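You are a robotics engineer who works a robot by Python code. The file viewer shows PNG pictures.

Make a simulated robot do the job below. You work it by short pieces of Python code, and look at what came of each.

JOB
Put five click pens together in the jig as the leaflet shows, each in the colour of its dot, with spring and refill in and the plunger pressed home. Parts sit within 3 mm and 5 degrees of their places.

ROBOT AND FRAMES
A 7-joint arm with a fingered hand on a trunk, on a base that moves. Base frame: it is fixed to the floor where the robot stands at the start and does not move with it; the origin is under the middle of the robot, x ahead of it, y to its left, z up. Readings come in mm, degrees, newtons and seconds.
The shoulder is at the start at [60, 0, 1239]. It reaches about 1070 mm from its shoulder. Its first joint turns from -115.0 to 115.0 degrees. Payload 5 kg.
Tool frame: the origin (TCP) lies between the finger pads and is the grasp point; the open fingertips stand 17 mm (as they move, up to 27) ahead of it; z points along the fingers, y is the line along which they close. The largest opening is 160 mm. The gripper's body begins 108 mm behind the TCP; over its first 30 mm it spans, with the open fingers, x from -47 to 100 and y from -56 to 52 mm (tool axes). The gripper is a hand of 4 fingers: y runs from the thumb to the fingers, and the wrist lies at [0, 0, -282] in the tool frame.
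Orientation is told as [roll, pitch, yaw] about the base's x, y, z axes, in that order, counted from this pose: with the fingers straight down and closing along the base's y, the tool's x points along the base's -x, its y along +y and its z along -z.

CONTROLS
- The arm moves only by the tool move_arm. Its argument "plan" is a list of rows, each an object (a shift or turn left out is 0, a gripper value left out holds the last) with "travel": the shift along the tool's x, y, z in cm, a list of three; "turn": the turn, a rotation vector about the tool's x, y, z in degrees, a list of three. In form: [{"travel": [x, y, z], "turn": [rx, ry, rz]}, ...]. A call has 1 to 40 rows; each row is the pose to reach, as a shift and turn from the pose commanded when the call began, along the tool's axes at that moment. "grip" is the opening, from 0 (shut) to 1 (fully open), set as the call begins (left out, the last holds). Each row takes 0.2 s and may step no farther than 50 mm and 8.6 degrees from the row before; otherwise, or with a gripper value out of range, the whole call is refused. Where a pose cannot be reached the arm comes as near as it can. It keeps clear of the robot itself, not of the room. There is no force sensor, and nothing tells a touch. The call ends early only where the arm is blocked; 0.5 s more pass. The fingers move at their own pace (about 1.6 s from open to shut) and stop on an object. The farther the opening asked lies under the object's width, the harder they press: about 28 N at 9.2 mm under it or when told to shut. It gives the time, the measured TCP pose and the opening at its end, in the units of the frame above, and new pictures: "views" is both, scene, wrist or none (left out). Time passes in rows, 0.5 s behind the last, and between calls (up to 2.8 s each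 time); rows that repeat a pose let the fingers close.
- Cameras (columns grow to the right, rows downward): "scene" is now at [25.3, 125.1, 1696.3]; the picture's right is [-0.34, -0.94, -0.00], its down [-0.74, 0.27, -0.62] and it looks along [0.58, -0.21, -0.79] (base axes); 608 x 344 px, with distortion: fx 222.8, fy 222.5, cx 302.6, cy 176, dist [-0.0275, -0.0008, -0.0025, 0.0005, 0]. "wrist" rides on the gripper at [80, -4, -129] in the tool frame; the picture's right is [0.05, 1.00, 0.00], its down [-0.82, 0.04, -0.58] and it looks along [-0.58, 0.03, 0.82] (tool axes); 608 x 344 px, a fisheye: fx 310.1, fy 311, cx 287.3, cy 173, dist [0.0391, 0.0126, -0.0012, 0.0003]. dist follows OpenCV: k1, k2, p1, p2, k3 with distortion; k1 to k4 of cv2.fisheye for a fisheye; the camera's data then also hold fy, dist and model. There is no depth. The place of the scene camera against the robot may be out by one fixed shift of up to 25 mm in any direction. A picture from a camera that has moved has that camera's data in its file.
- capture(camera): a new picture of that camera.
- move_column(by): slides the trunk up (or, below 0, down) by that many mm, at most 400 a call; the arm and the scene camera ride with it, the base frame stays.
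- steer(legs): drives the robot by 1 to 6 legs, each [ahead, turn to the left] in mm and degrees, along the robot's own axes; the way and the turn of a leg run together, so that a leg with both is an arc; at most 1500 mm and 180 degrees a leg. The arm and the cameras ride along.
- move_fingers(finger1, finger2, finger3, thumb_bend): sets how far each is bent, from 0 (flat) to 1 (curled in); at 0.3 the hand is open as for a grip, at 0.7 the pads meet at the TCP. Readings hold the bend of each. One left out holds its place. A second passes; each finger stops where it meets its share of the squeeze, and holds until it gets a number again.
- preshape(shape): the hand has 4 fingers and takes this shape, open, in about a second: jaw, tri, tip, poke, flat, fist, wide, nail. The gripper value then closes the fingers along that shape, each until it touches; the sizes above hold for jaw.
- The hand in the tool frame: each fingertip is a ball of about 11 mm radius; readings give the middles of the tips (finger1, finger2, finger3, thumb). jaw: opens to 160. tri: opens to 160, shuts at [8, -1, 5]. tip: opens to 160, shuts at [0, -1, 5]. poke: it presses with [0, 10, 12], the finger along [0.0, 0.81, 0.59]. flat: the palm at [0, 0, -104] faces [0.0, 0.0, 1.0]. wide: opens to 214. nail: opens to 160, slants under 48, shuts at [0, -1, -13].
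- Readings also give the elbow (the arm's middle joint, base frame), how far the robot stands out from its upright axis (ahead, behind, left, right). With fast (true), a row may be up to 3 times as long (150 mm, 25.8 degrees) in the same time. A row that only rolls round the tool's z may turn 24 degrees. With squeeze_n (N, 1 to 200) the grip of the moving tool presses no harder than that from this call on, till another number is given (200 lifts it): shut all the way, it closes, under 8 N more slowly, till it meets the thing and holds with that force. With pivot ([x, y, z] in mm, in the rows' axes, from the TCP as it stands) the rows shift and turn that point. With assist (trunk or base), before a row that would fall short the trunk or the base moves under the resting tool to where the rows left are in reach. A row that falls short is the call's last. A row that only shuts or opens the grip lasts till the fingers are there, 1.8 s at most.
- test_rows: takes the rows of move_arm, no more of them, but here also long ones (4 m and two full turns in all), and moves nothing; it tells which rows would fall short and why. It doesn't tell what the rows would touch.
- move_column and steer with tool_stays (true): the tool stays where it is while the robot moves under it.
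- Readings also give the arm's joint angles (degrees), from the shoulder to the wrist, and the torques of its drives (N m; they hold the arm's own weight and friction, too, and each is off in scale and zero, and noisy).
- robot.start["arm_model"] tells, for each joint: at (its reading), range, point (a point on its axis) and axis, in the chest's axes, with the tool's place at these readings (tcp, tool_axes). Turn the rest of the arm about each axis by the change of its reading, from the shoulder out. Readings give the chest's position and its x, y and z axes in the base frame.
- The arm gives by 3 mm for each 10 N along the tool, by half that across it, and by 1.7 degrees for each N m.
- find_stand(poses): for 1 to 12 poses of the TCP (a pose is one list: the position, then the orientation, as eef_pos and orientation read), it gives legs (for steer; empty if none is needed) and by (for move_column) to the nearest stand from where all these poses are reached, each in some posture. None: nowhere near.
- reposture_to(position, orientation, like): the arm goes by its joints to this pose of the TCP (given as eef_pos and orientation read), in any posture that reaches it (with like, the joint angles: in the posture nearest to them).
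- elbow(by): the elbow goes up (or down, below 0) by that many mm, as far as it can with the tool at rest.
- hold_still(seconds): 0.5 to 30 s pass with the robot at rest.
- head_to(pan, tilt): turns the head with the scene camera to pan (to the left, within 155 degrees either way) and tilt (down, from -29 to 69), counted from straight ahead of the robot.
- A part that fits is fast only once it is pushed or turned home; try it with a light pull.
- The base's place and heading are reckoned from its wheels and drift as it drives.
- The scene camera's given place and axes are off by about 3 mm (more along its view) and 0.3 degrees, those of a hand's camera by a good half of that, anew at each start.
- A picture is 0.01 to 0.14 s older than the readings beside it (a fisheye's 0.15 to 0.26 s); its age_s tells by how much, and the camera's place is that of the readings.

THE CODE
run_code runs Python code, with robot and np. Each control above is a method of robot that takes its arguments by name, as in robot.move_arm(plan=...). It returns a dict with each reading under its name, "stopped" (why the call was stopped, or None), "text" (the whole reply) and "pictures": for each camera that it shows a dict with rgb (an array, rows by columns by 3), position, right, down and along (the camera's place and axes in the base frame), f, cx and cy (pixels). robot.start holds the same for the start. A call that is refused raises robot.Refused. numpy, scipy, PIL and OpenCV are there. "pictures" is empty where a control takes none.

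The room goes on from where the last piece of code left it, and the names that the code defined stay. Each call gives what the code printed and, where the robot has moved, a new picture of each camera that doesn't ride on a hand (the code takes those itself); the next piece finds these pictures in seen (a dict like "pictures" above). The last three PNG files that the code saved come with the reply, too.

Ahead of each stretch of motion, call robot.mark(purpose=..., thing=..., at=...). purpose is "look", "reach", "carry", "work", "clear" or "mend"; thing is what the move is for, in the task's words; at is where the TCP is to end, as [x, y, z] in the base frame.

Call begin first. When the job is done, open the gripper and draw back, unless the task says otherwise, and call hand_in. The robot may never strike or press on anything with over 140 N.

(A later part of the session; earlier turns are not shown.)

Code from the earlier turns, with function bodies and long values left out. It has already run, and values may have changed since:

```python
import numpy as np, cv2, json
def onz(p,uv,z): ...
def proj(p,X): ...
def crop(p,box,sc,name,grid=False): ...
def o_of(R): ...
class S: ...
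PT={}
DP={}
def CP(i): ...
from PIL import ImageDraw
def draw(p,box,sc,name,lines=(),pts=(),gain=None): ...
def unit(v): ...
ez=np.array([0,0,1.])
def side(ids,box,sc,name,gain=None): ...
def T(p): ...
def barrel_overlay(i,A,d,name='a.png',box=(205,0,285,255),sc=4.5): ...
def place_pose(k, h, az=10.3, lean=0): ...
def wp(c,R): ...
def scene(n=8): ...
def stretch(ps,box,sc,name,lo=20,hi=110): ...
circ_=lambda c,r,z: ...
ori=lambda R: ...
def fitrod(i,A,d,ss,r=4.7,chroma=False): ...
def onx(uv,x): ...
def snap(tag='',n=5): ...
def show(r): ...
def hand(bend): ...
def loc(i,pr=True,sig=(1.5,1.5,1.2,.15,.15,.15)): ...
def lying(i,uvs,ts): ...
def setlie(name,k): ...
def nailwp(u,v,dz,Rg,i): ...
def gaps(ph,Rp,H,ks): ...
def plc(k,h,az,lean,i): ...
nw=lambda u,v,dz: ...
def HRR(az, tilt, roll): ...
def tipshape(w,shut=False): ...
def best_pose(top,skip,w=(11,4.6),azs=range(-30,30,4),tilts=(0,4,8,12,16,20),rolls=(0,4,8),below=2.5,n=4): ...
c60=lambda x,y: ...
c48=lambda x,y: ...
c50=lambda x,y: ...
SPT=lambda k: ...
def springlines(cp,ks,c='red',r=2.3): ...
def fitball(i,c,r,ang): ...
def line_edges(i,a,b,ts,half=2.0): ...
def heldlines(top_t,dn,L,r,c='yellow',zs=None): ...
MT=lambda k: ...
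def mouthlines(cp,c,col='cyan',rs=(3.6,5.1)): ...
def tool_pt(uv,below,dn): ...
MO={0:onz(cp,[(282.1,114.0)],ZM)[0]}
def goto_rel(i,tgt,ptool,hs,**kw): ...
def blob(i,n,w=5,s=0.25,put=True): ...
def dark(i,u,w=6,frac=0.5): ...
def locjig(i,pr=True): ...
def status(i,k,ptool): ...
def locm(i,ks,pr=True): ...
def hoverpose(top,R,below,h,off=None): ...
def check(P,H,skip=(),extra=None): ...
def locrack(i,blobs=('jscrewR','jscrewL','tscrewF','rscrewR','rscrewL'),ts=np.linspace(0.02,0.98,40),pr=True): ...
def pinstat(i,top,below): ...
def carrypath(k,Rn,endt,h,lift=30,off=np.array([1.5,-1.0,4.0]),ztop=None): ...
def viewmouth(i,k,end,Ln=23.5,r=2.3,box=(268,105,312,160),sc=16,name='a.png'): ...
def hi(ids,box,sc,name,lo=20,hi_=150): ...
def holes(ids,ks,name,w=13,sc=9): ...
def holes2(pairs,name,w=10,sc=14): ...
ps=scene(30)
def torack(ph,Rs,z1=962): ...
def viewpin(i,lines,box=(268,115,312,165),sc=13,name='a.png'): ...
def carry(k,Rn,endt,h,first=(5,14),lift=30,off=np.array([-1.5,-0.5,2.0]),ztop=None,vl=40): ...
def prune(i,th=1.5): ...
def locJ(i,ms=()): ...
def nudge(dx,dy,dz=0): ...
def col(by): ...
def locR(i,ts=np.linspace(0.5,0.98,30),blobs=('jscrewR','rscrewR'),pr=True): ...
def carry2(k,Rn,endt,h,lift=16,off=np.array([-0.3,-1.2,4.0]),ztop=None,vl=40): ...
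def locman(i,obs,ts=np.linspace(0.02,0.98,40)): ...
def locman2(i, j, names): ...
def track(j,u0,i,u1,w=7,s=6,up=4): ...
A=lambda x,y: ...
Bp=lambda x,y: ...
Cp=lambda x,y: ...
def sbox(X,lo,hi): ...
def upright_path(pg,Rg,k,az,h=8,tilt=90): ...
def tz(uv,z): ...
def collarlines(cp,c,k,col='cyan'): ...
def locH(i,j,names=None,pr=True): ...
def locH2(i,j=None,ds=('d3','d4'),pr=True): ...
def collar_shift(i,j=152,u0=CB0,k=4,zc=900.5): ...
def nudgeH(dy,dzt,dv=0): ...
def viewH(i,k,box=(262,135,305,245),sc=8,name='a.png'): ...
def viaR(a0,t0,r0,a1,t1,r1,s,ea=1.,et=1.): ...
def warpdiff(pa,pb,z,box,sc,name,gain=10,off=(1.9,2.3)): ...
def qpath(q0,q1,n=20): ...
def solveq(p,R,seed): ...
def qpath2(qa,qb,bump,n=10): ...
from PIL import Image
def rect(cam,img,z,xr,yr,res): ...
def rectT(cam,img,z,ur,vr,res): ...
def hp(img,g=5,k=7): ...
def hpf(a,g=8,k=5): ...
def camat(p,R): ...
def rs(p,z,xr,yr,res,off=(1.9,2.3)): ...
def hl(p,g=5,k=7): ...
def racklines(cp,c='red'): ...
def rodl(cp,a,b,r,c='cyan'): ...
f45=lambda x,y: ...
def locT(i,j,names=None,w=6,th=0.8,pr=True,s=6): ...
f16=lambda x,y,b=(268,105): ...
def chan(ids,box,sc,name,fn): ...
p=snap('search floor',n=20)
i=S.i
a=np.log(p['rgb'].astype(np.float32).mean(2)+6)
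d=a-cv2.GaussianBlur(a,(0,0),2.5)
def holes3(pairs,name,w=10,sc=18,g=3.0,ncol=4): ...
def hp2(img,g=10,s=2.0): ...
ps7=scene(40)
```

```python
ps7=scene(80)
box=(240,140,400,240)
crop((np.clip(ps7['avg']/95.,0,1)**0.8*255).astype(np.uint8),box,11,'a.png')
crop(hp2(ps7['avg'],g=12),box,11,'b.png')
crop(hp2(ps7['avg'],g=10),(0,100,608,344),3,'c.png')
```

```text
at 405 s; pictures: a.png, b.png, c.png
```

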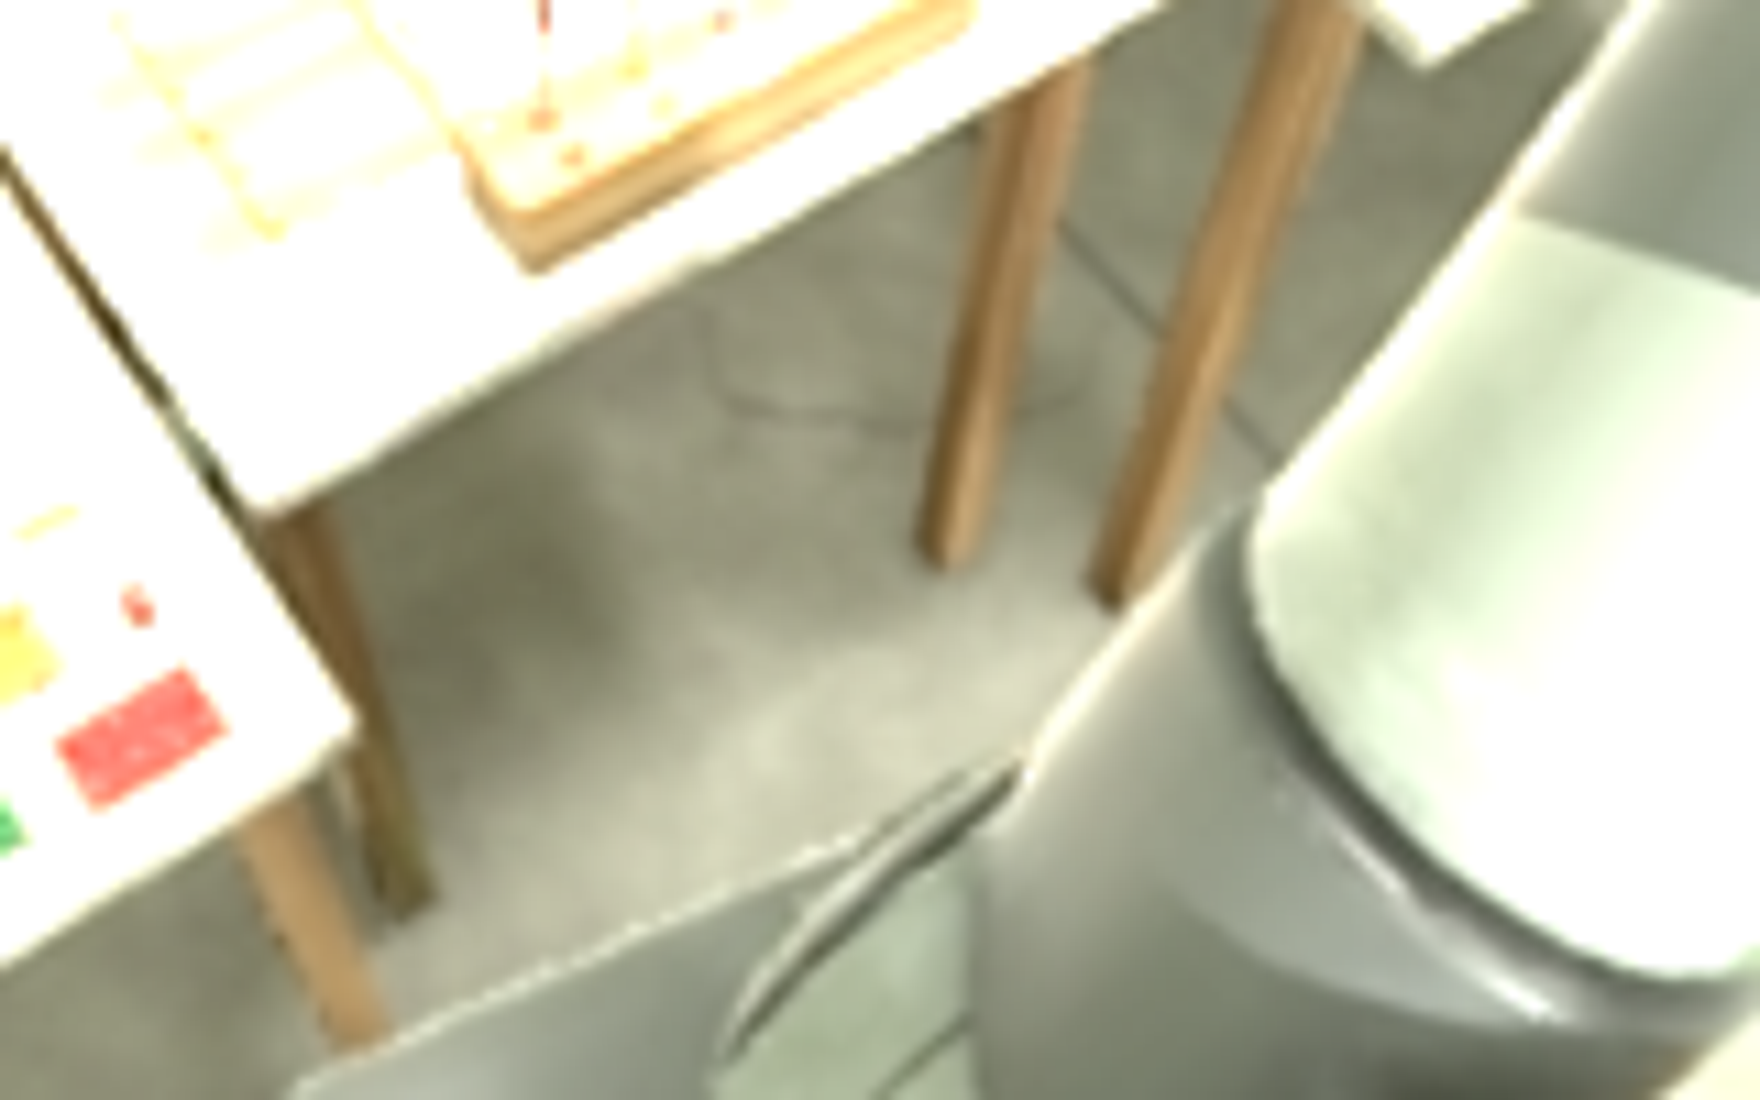

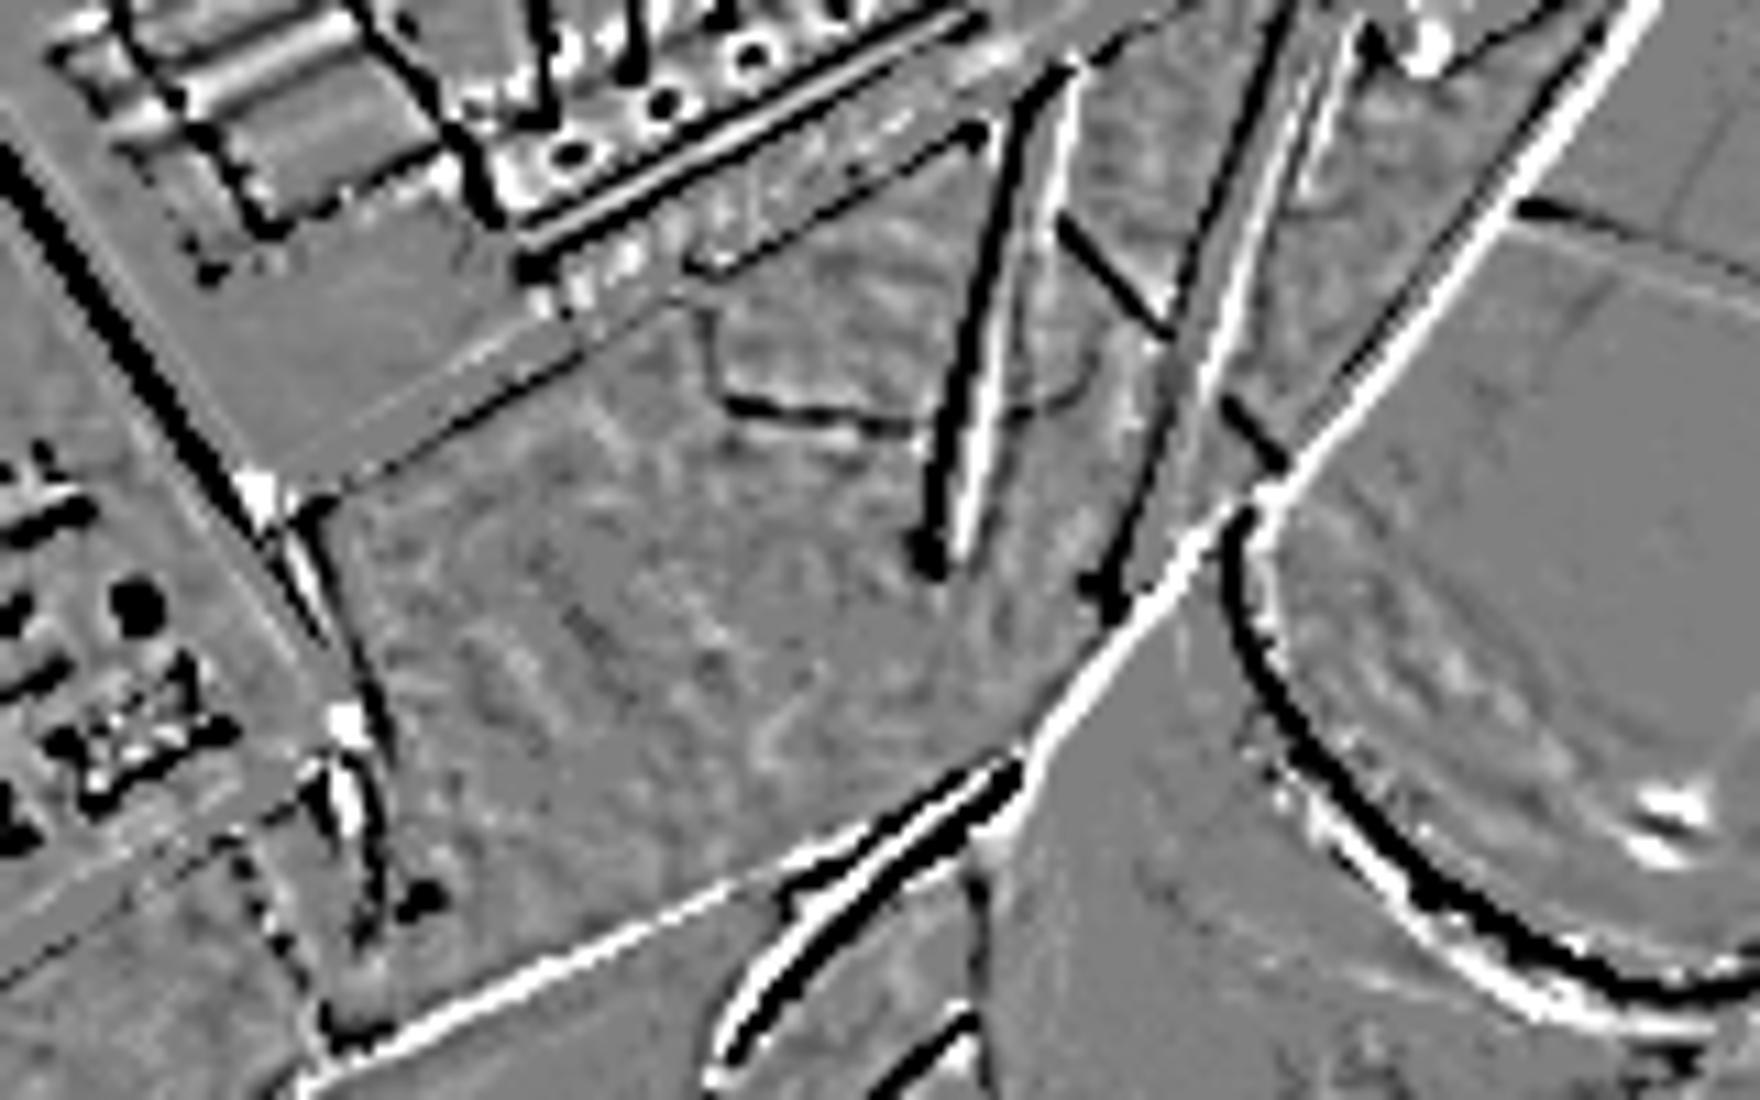

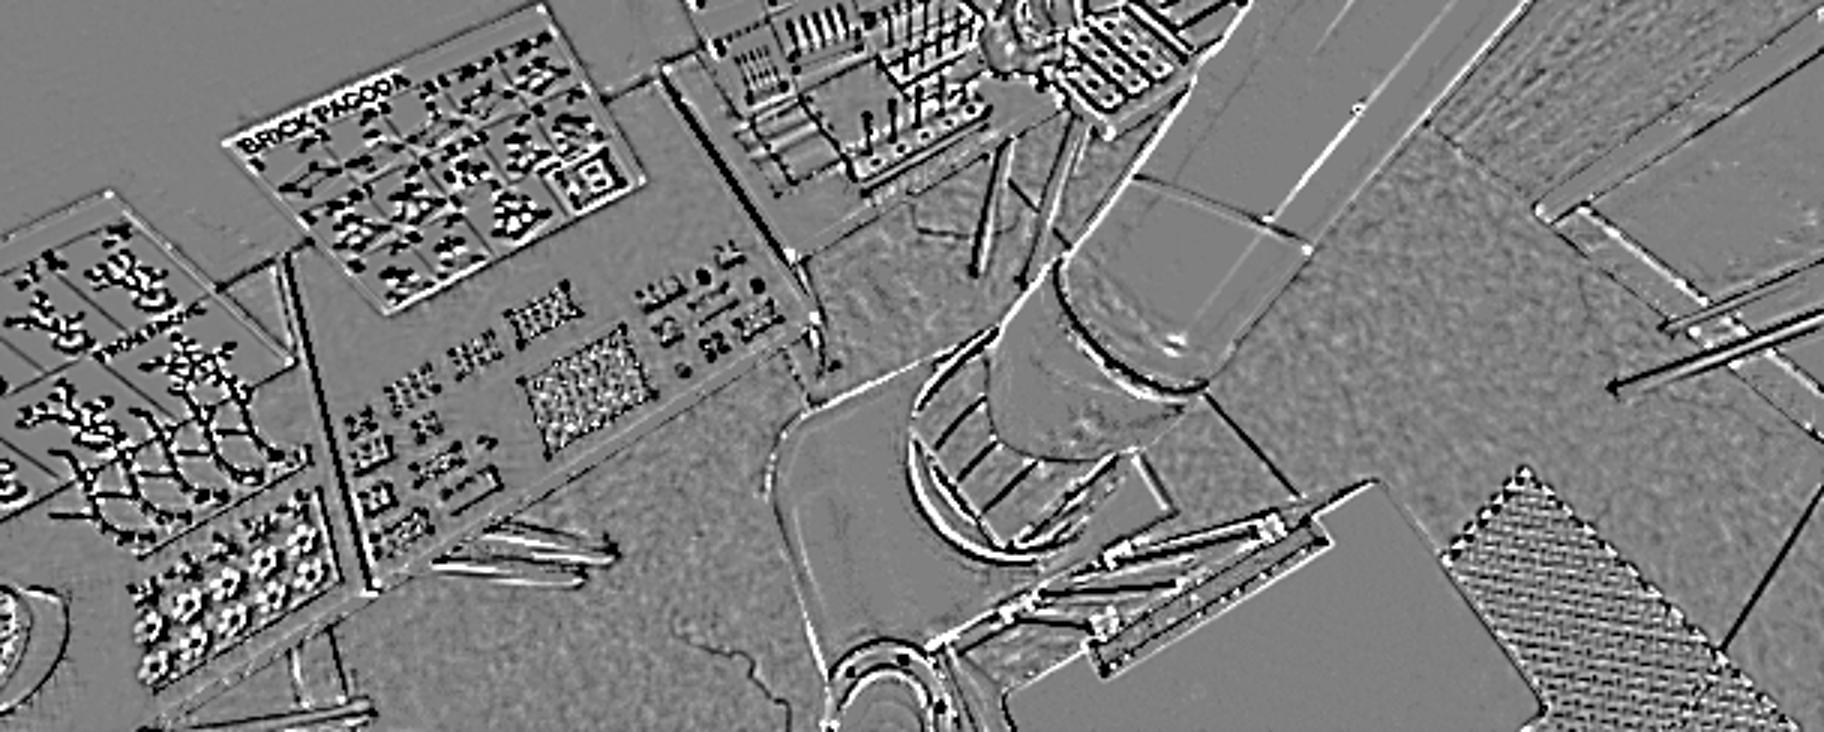

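```python
side([186],(100,110,480,240),4.8,'a.png',gain=0.8)
side([102,129,185],(215,110,365,200),4,'b.png',gain=0.7)
side([159,165,166],(215,120,365,210),4,'c.png',gain=1.0)
```

```text
at 405 s; pictures: a.png, b.png, c.png
```

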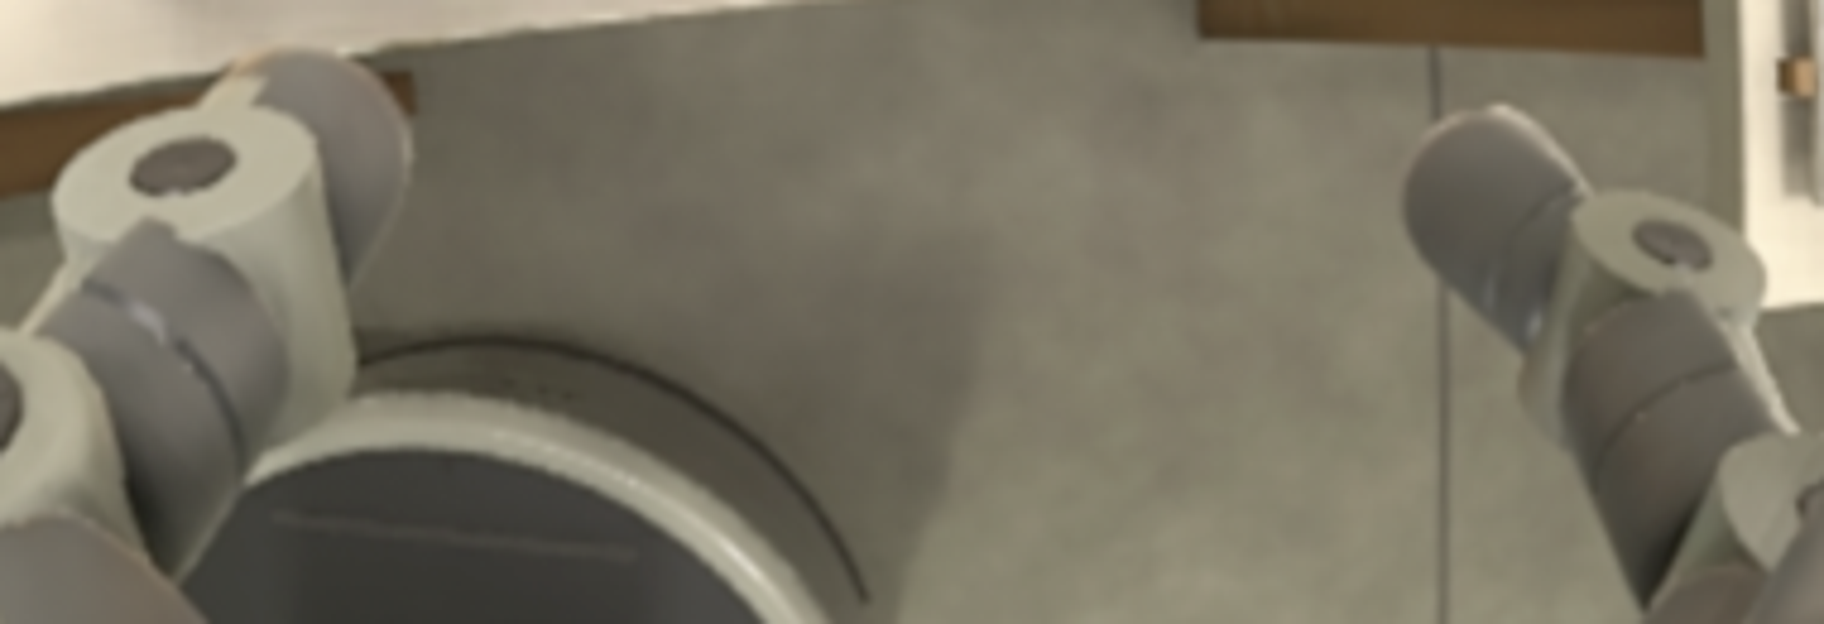

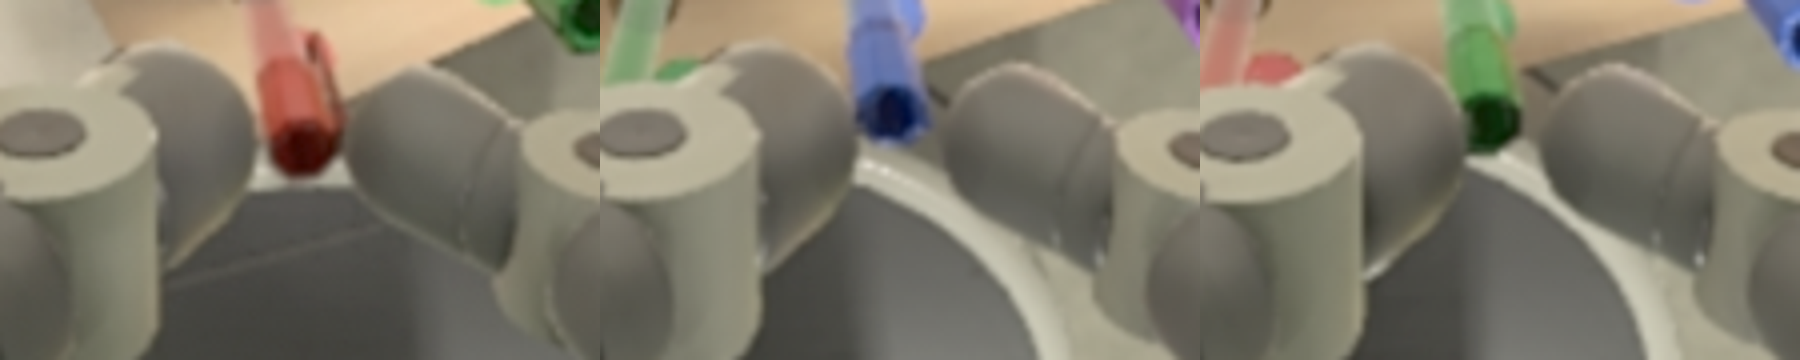

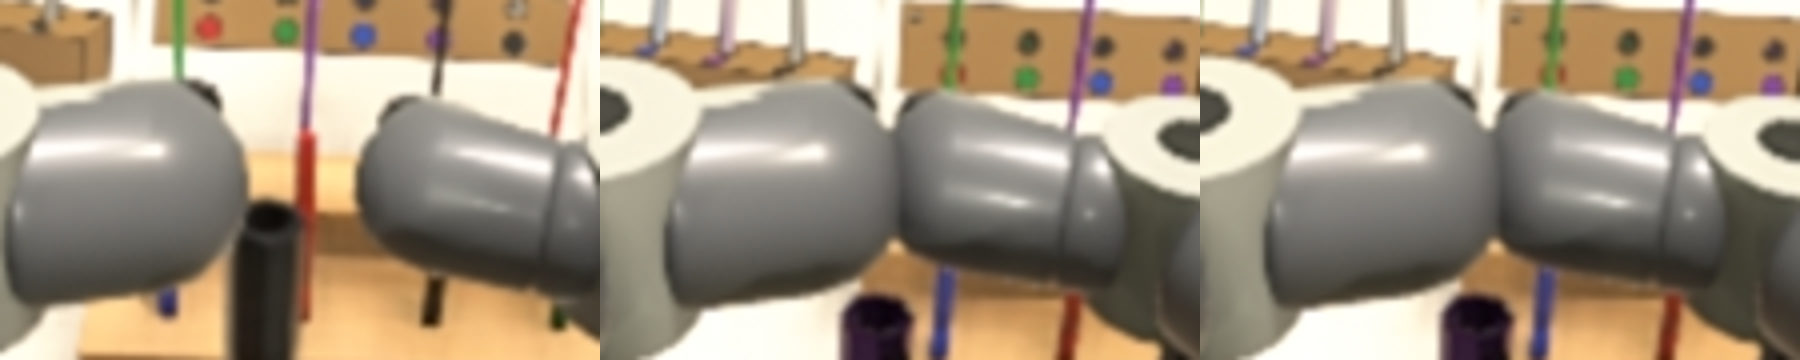

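```python
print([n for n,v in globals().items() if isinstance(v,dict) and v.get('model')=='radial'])
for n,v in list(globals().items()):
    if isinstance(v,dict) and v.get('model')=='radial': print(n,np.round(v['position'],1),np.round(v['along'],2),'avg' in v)
warpdiff(ps,ps7,790,(150,90,320,240),10,'a.png',gain=12)
warpdiff(ps,ps7,0,(100,150,400,344),6,'b.png',gain=10)
```

```text
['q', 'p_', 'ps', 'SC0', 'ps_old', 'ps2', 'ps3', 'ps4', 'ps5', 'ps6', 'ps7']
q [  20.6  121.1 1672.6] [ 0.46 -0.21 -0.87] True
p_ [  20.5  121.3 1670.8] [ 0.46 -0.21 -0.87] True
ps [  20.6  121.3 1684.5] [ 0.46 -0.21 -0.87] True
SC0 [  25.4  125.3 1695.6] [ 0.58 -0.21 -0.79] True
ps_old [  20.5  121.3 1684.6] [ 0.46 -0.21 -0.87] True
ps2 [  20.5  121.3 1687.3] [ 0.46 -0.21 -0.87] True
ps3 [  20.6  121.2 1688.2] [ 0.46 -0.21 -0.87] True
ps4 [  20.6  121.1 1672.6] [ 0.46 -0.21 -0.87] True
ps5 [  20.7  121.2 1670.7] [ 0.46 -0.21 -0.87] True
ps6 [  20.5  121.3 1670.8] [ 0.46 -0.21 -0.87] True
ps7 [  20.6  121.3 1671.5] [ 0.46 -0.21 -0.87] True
at 405 s; pictures: a.png, b.png
```

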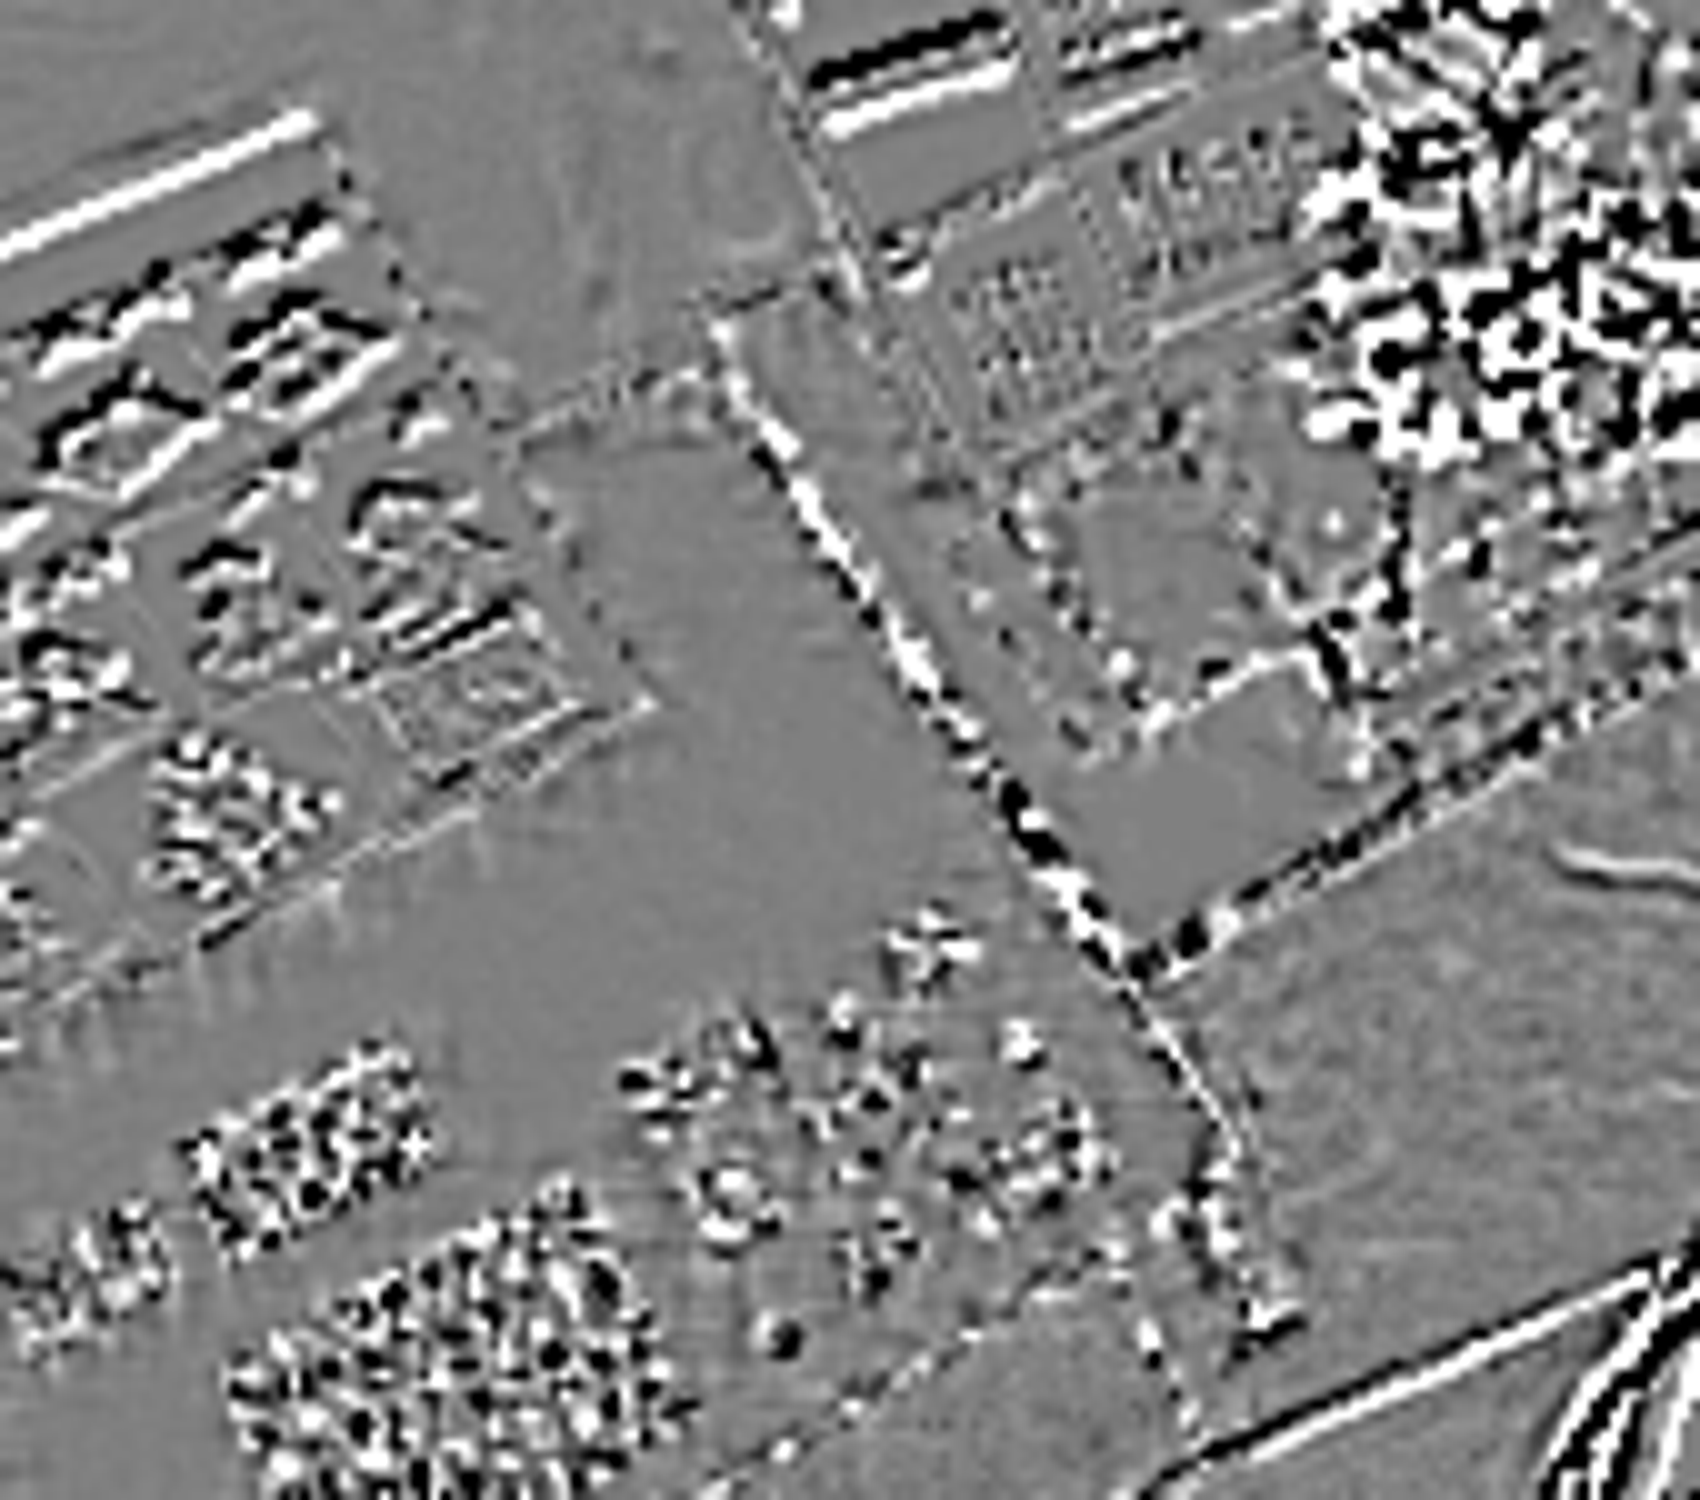

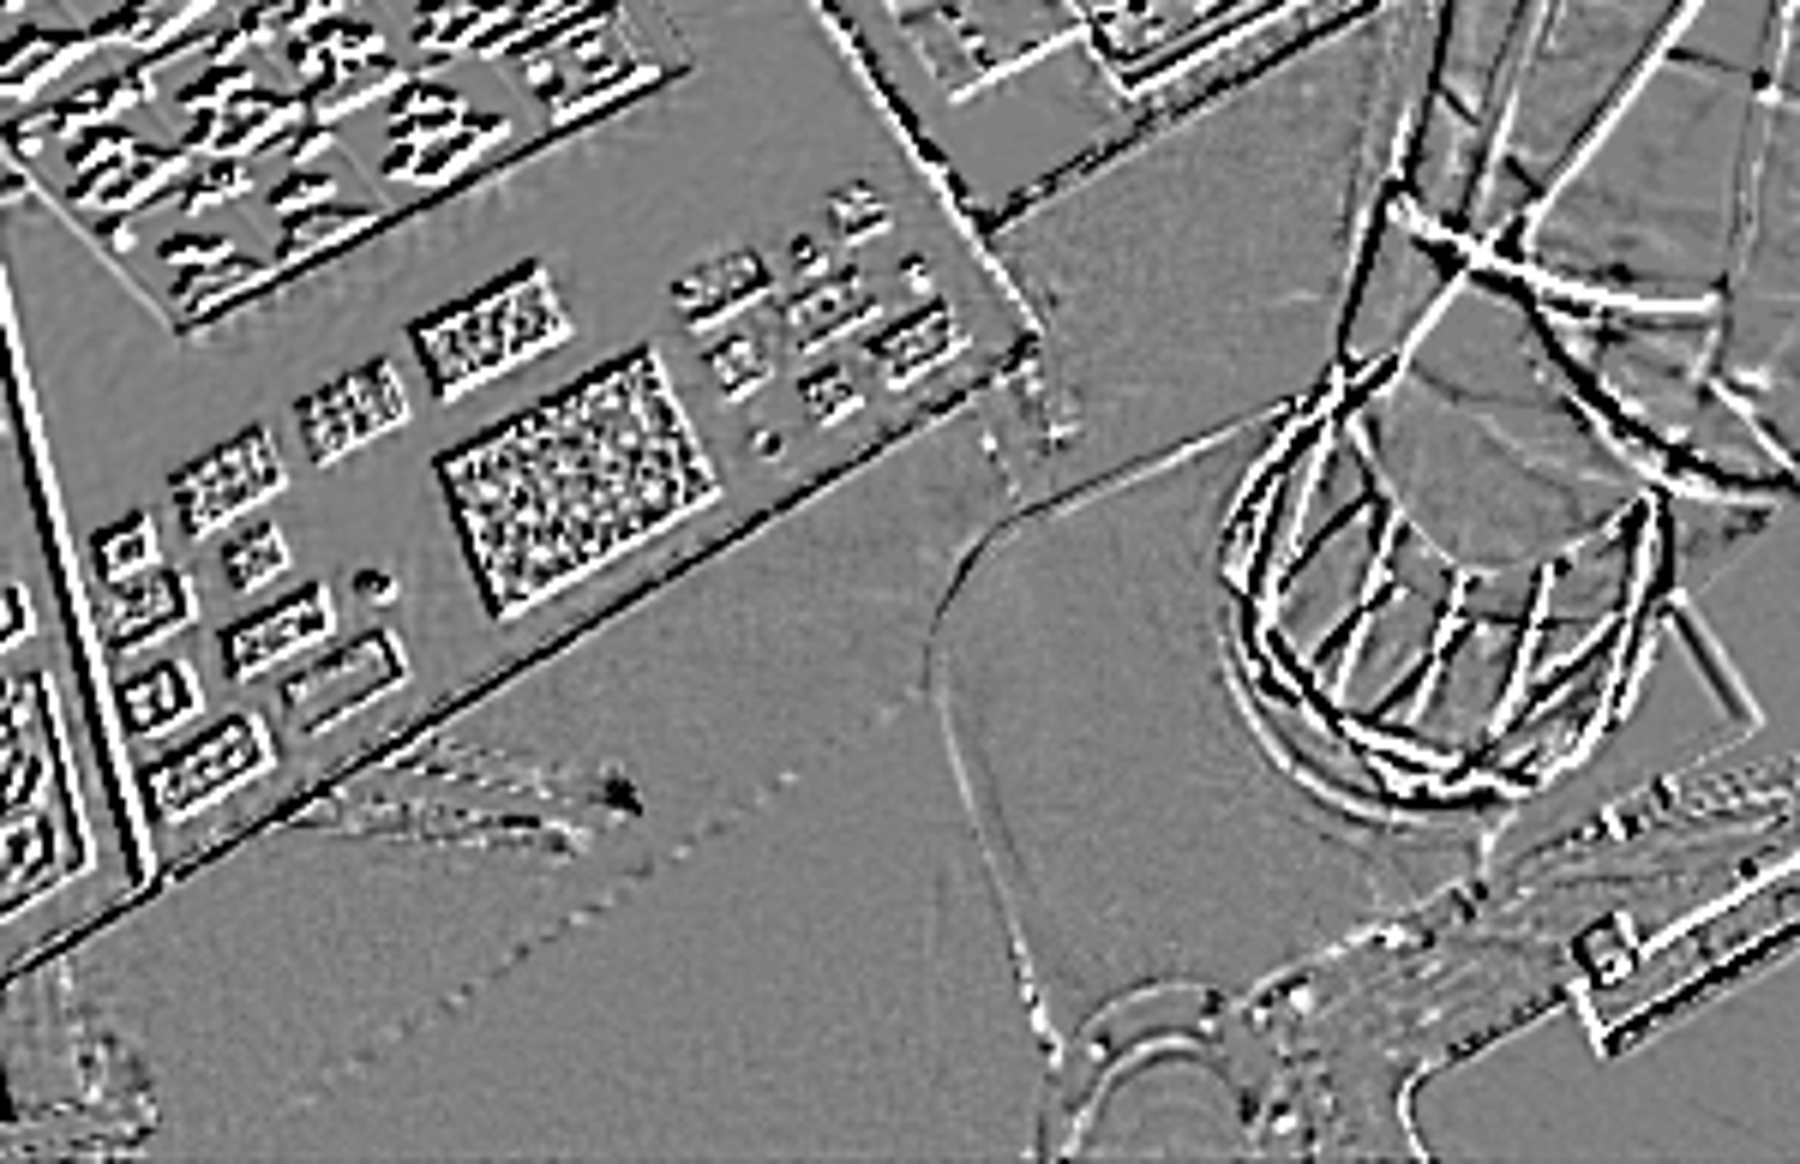

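```python
cands=[]
for x,y in [(1333,522),(1168,425),(1188,465),(935,490),(1003,635),(1075,738)]:
    u=np.array([150+x/10-.5,90+y/10-.5]);X=onz(ps7,[u+[1.9,2.3]],784)[0];cands.append(X);print(u,T(X).round())
DP[168]=DP[167].copy()
for j,nm in ((168,'a.png'),(167,'b.png')):
    draw(S.pics[j],(40,60,190,150) if j==168 else (0,0,150,90),12,nm,pts=[(proj(CP(j),cands[1:])+[0,0],'red')],gain=1.5)
```

```text
[282.8 141.7] [ 666. -214.  784.]
[266.3 132. ] [ 769. -178.  784.]
[268.3 136. ] [ 740. -173.  784.]
[243.  138.5] [800. -59. 784.]
[249.8 153. ] [701. -44. 784.]
[257.  163.3] [628. -44. 784.]
at 405 s; pictures: a.png, b.png
```

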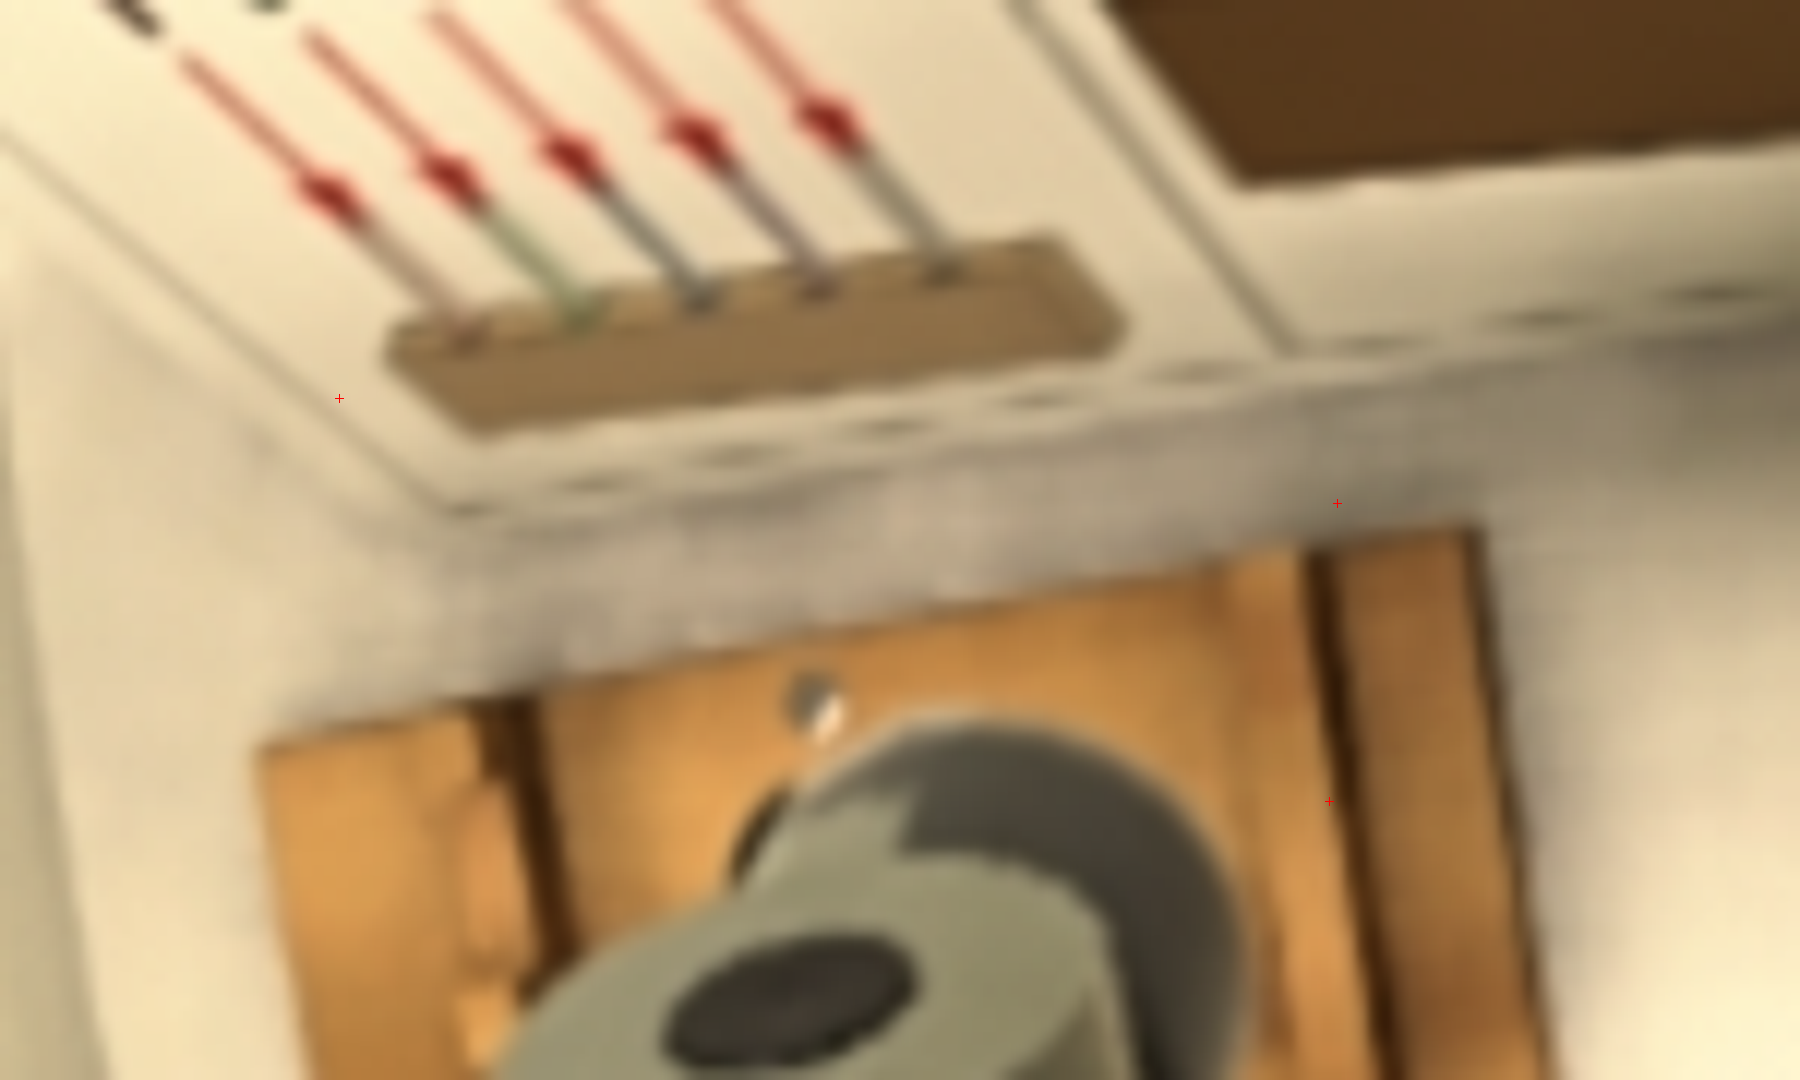

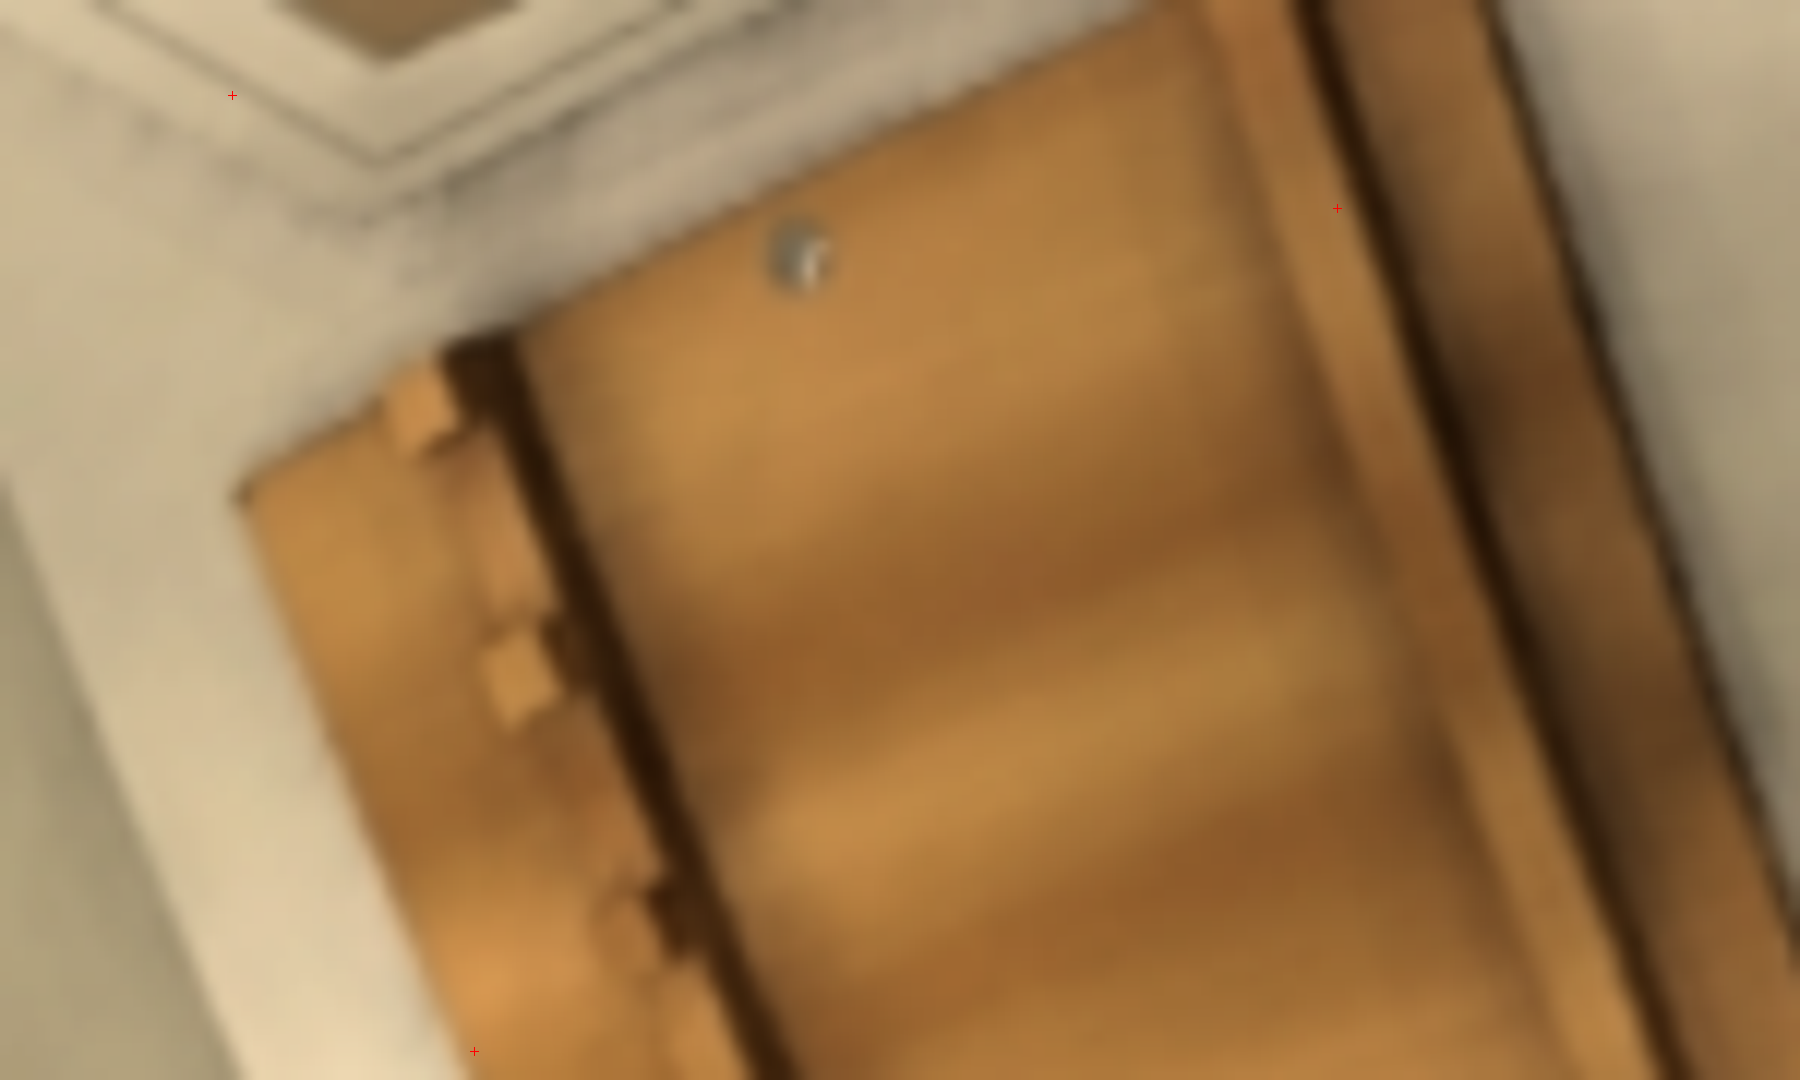

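```python
ims=[]
for nm in ('SC0','ps_old','ps','ps2','ps3','ps4','ps5','ps6','ps7'):
    q=dict(globals()[nm]);q['cx']-=1.9;q['cy']-=2.3
    m=rectT(q,q['avg'],784,(700,900),(-140,0),0.5).mean(2);m=np.log(m+6);d=m-cv2.GaussianBlur(m,(0,0),16)
    im=Image.fromarray(np.clip(128+d*128*9,0,255).astype(np.uint8)).convert('RGB');ImageDraw.Draw(im).text((3,3),nm,fill='red');ims.append(np.array(im))
ims.append(ims[0]*0)
Image.fromarray(np.vstack([np.hstack(ims[:5]),np.hstack(ims[5:])])).save('a.png')
```

```text
at 405 s; pictures: a.png
```

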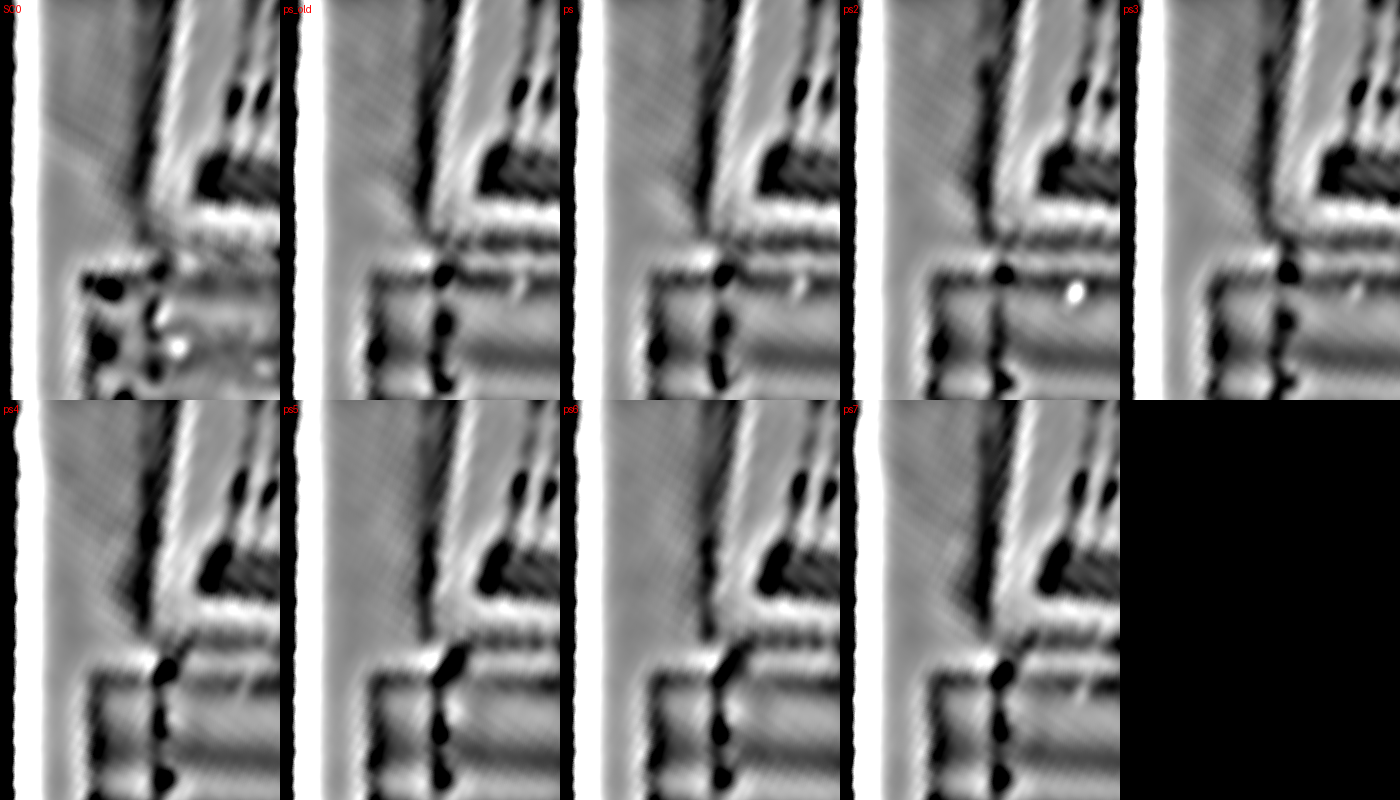

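```python
for j in range(30,100):
    p_=S.pics[j]
    if p_['eef'][2]<775 or 'floor' in p_['tag']: print(j,p_['tag'],np.round(p_['eef']),np.round(o_of(p_['R'])),p_['q'],np.round(p_['position']))
print(robot.start['arm_model'])
print(S.last['text'])
```

```text
50 look floor [ 475. -270.  903.] [  -0.   35. -170.] [-1.1, 61.5, -55.3, 129.0, -41.1, -85.3, 152.1] [ 467. -266. 1056.]
52 over floor barrel [ 198. -267.   74.] [-0.  0. 70.] [33.2, 83.6, -3.4, 94.3, 57.3, 4.3, 107.2] [ 174. -343.  205.]
53 over floor barrel rest [ 198. -267.   74.] [-0.  0. 70.] [33.3, 83.5, -3.3, 94.4, 57.2, 4.2, 107.2] [ 174. -343.  205.]
54 nail over floor [ 196. -274.   20.] [ 0. -0. 69.] [33.2, 92.0, -4.8, 85.0, 57.2, 6.9, 107.1] [ 170. -351.  149.]
55 nail low [ 194. -273.    6.] [ 0. -0. 69.] [32.9, 94.2, -5.2, 82.6, 57.3, 7.4, 107.2] [ 169. -351.  133.]
56 nail shut [ 192. -272.   -1.] [ 1. -0. 69.] [31.7, 95.2, -6.3, 81.6, 57.4, 8.6, 108.0] [ 169. -350.  130.]
57 nail lifted [ 194. -271.   23.] [-0. -0. 69.] [33.6, 91.4, -4.3, 85.9, 57.7, 6.2, 106.5] [ 169. -349.  151.]
58 nail lifted rest [ 194. -272.   23.] [ 0. -0. 69.] [33.5, 91.4, -4.4, 85.9, 57.7, 6.3, 106.5] [ 169. -349.  151.]
59 nail trunk up [ 194. -274.  519.] [ 0. -0. 69.] [33.5, 91.0, -4.4, 86.4, 58.9, 6.3, 105.3] [ 170. -349.  648.]
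{'at': [75.52, 35.92, -19.47, 87.07, -6.07, 69.61, 152.51], 'range': [[-112.0, 112.0], [-18.0, 155.0], [-147.0, 147.0], [2.0, 147.0], [-164.0, 164.0], [-164.0, 164.0], [-172.0, 172.0]], 'point': [[60.0, 0.2, -99.9], [60.0, 0.2, 0.1], [77.0, -65.7, 94.1], [111.6, -252.1, 291.5], [102.0, -379.8, 260.4], [68.8, -607.2, 123.8], [68.8, -607.2, 53.8]], 'axis': [[0.0, -0.0002, -1.0], [0.9682, 0.2501, 0.0], [0.1467, -0.5679, 0.8099], [0.9804, -0.0256, -0.1956], [-0.1241, -0.8506, -0.5109], [0.7681, -0.3994, -0.5005], [-0.0008, -0.0005, -1.0]], 'slides': [False, False, False, False, False, False, False], 'tcp': [68.6, -607.4, -157.9], 'tool_axes': [[-1.0, -0.0007, 0.0008], [-0.0007, 1.0, -0.0005], [-0.0008, -0.0005, -1.0]]}
time: 405.4
eef_pos: [535.8, -249.9, 990.4]
orientation: [-0.2, 25.2, -177.8]
gripper_width: 109.2
shape: tip
bend: [0.02, 0.42, 0.03, 0.43]
fingertips: [[29.8, 123.7, -14.6], [0.1, 66.2, 6.6], [-30.3, 122.2, -11.9], [-0.3, -67.2, 3.1]]
joint angles: [76.7, 32.9, 46.3, 124.9, -34.3, 15.0, 73.4]
joint torques: [-0.27, -16.52, 5.61, -7.98, -0.02, -0.79, 0.09]
elbow: [150.6, -225.3, 1536.0]
trunk travel left (down, up): [-836.0, 154.0]
robot x, y, heading: [9.9, -0.1, 0.3]
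stands out: [568.0, 302.0, 345.0, 389.0]
chest position: [8.8, -1.9, 1225.7]
chest axes: [[1.0, 0.0028, -0.0001], [-0.0028, 1.0, 0.0], [0.0001, 0.0, 1.0]]
head pan, tilt: [-25.0, 59.9]
at 405 s; pictures: none, as the robot has not moved
```

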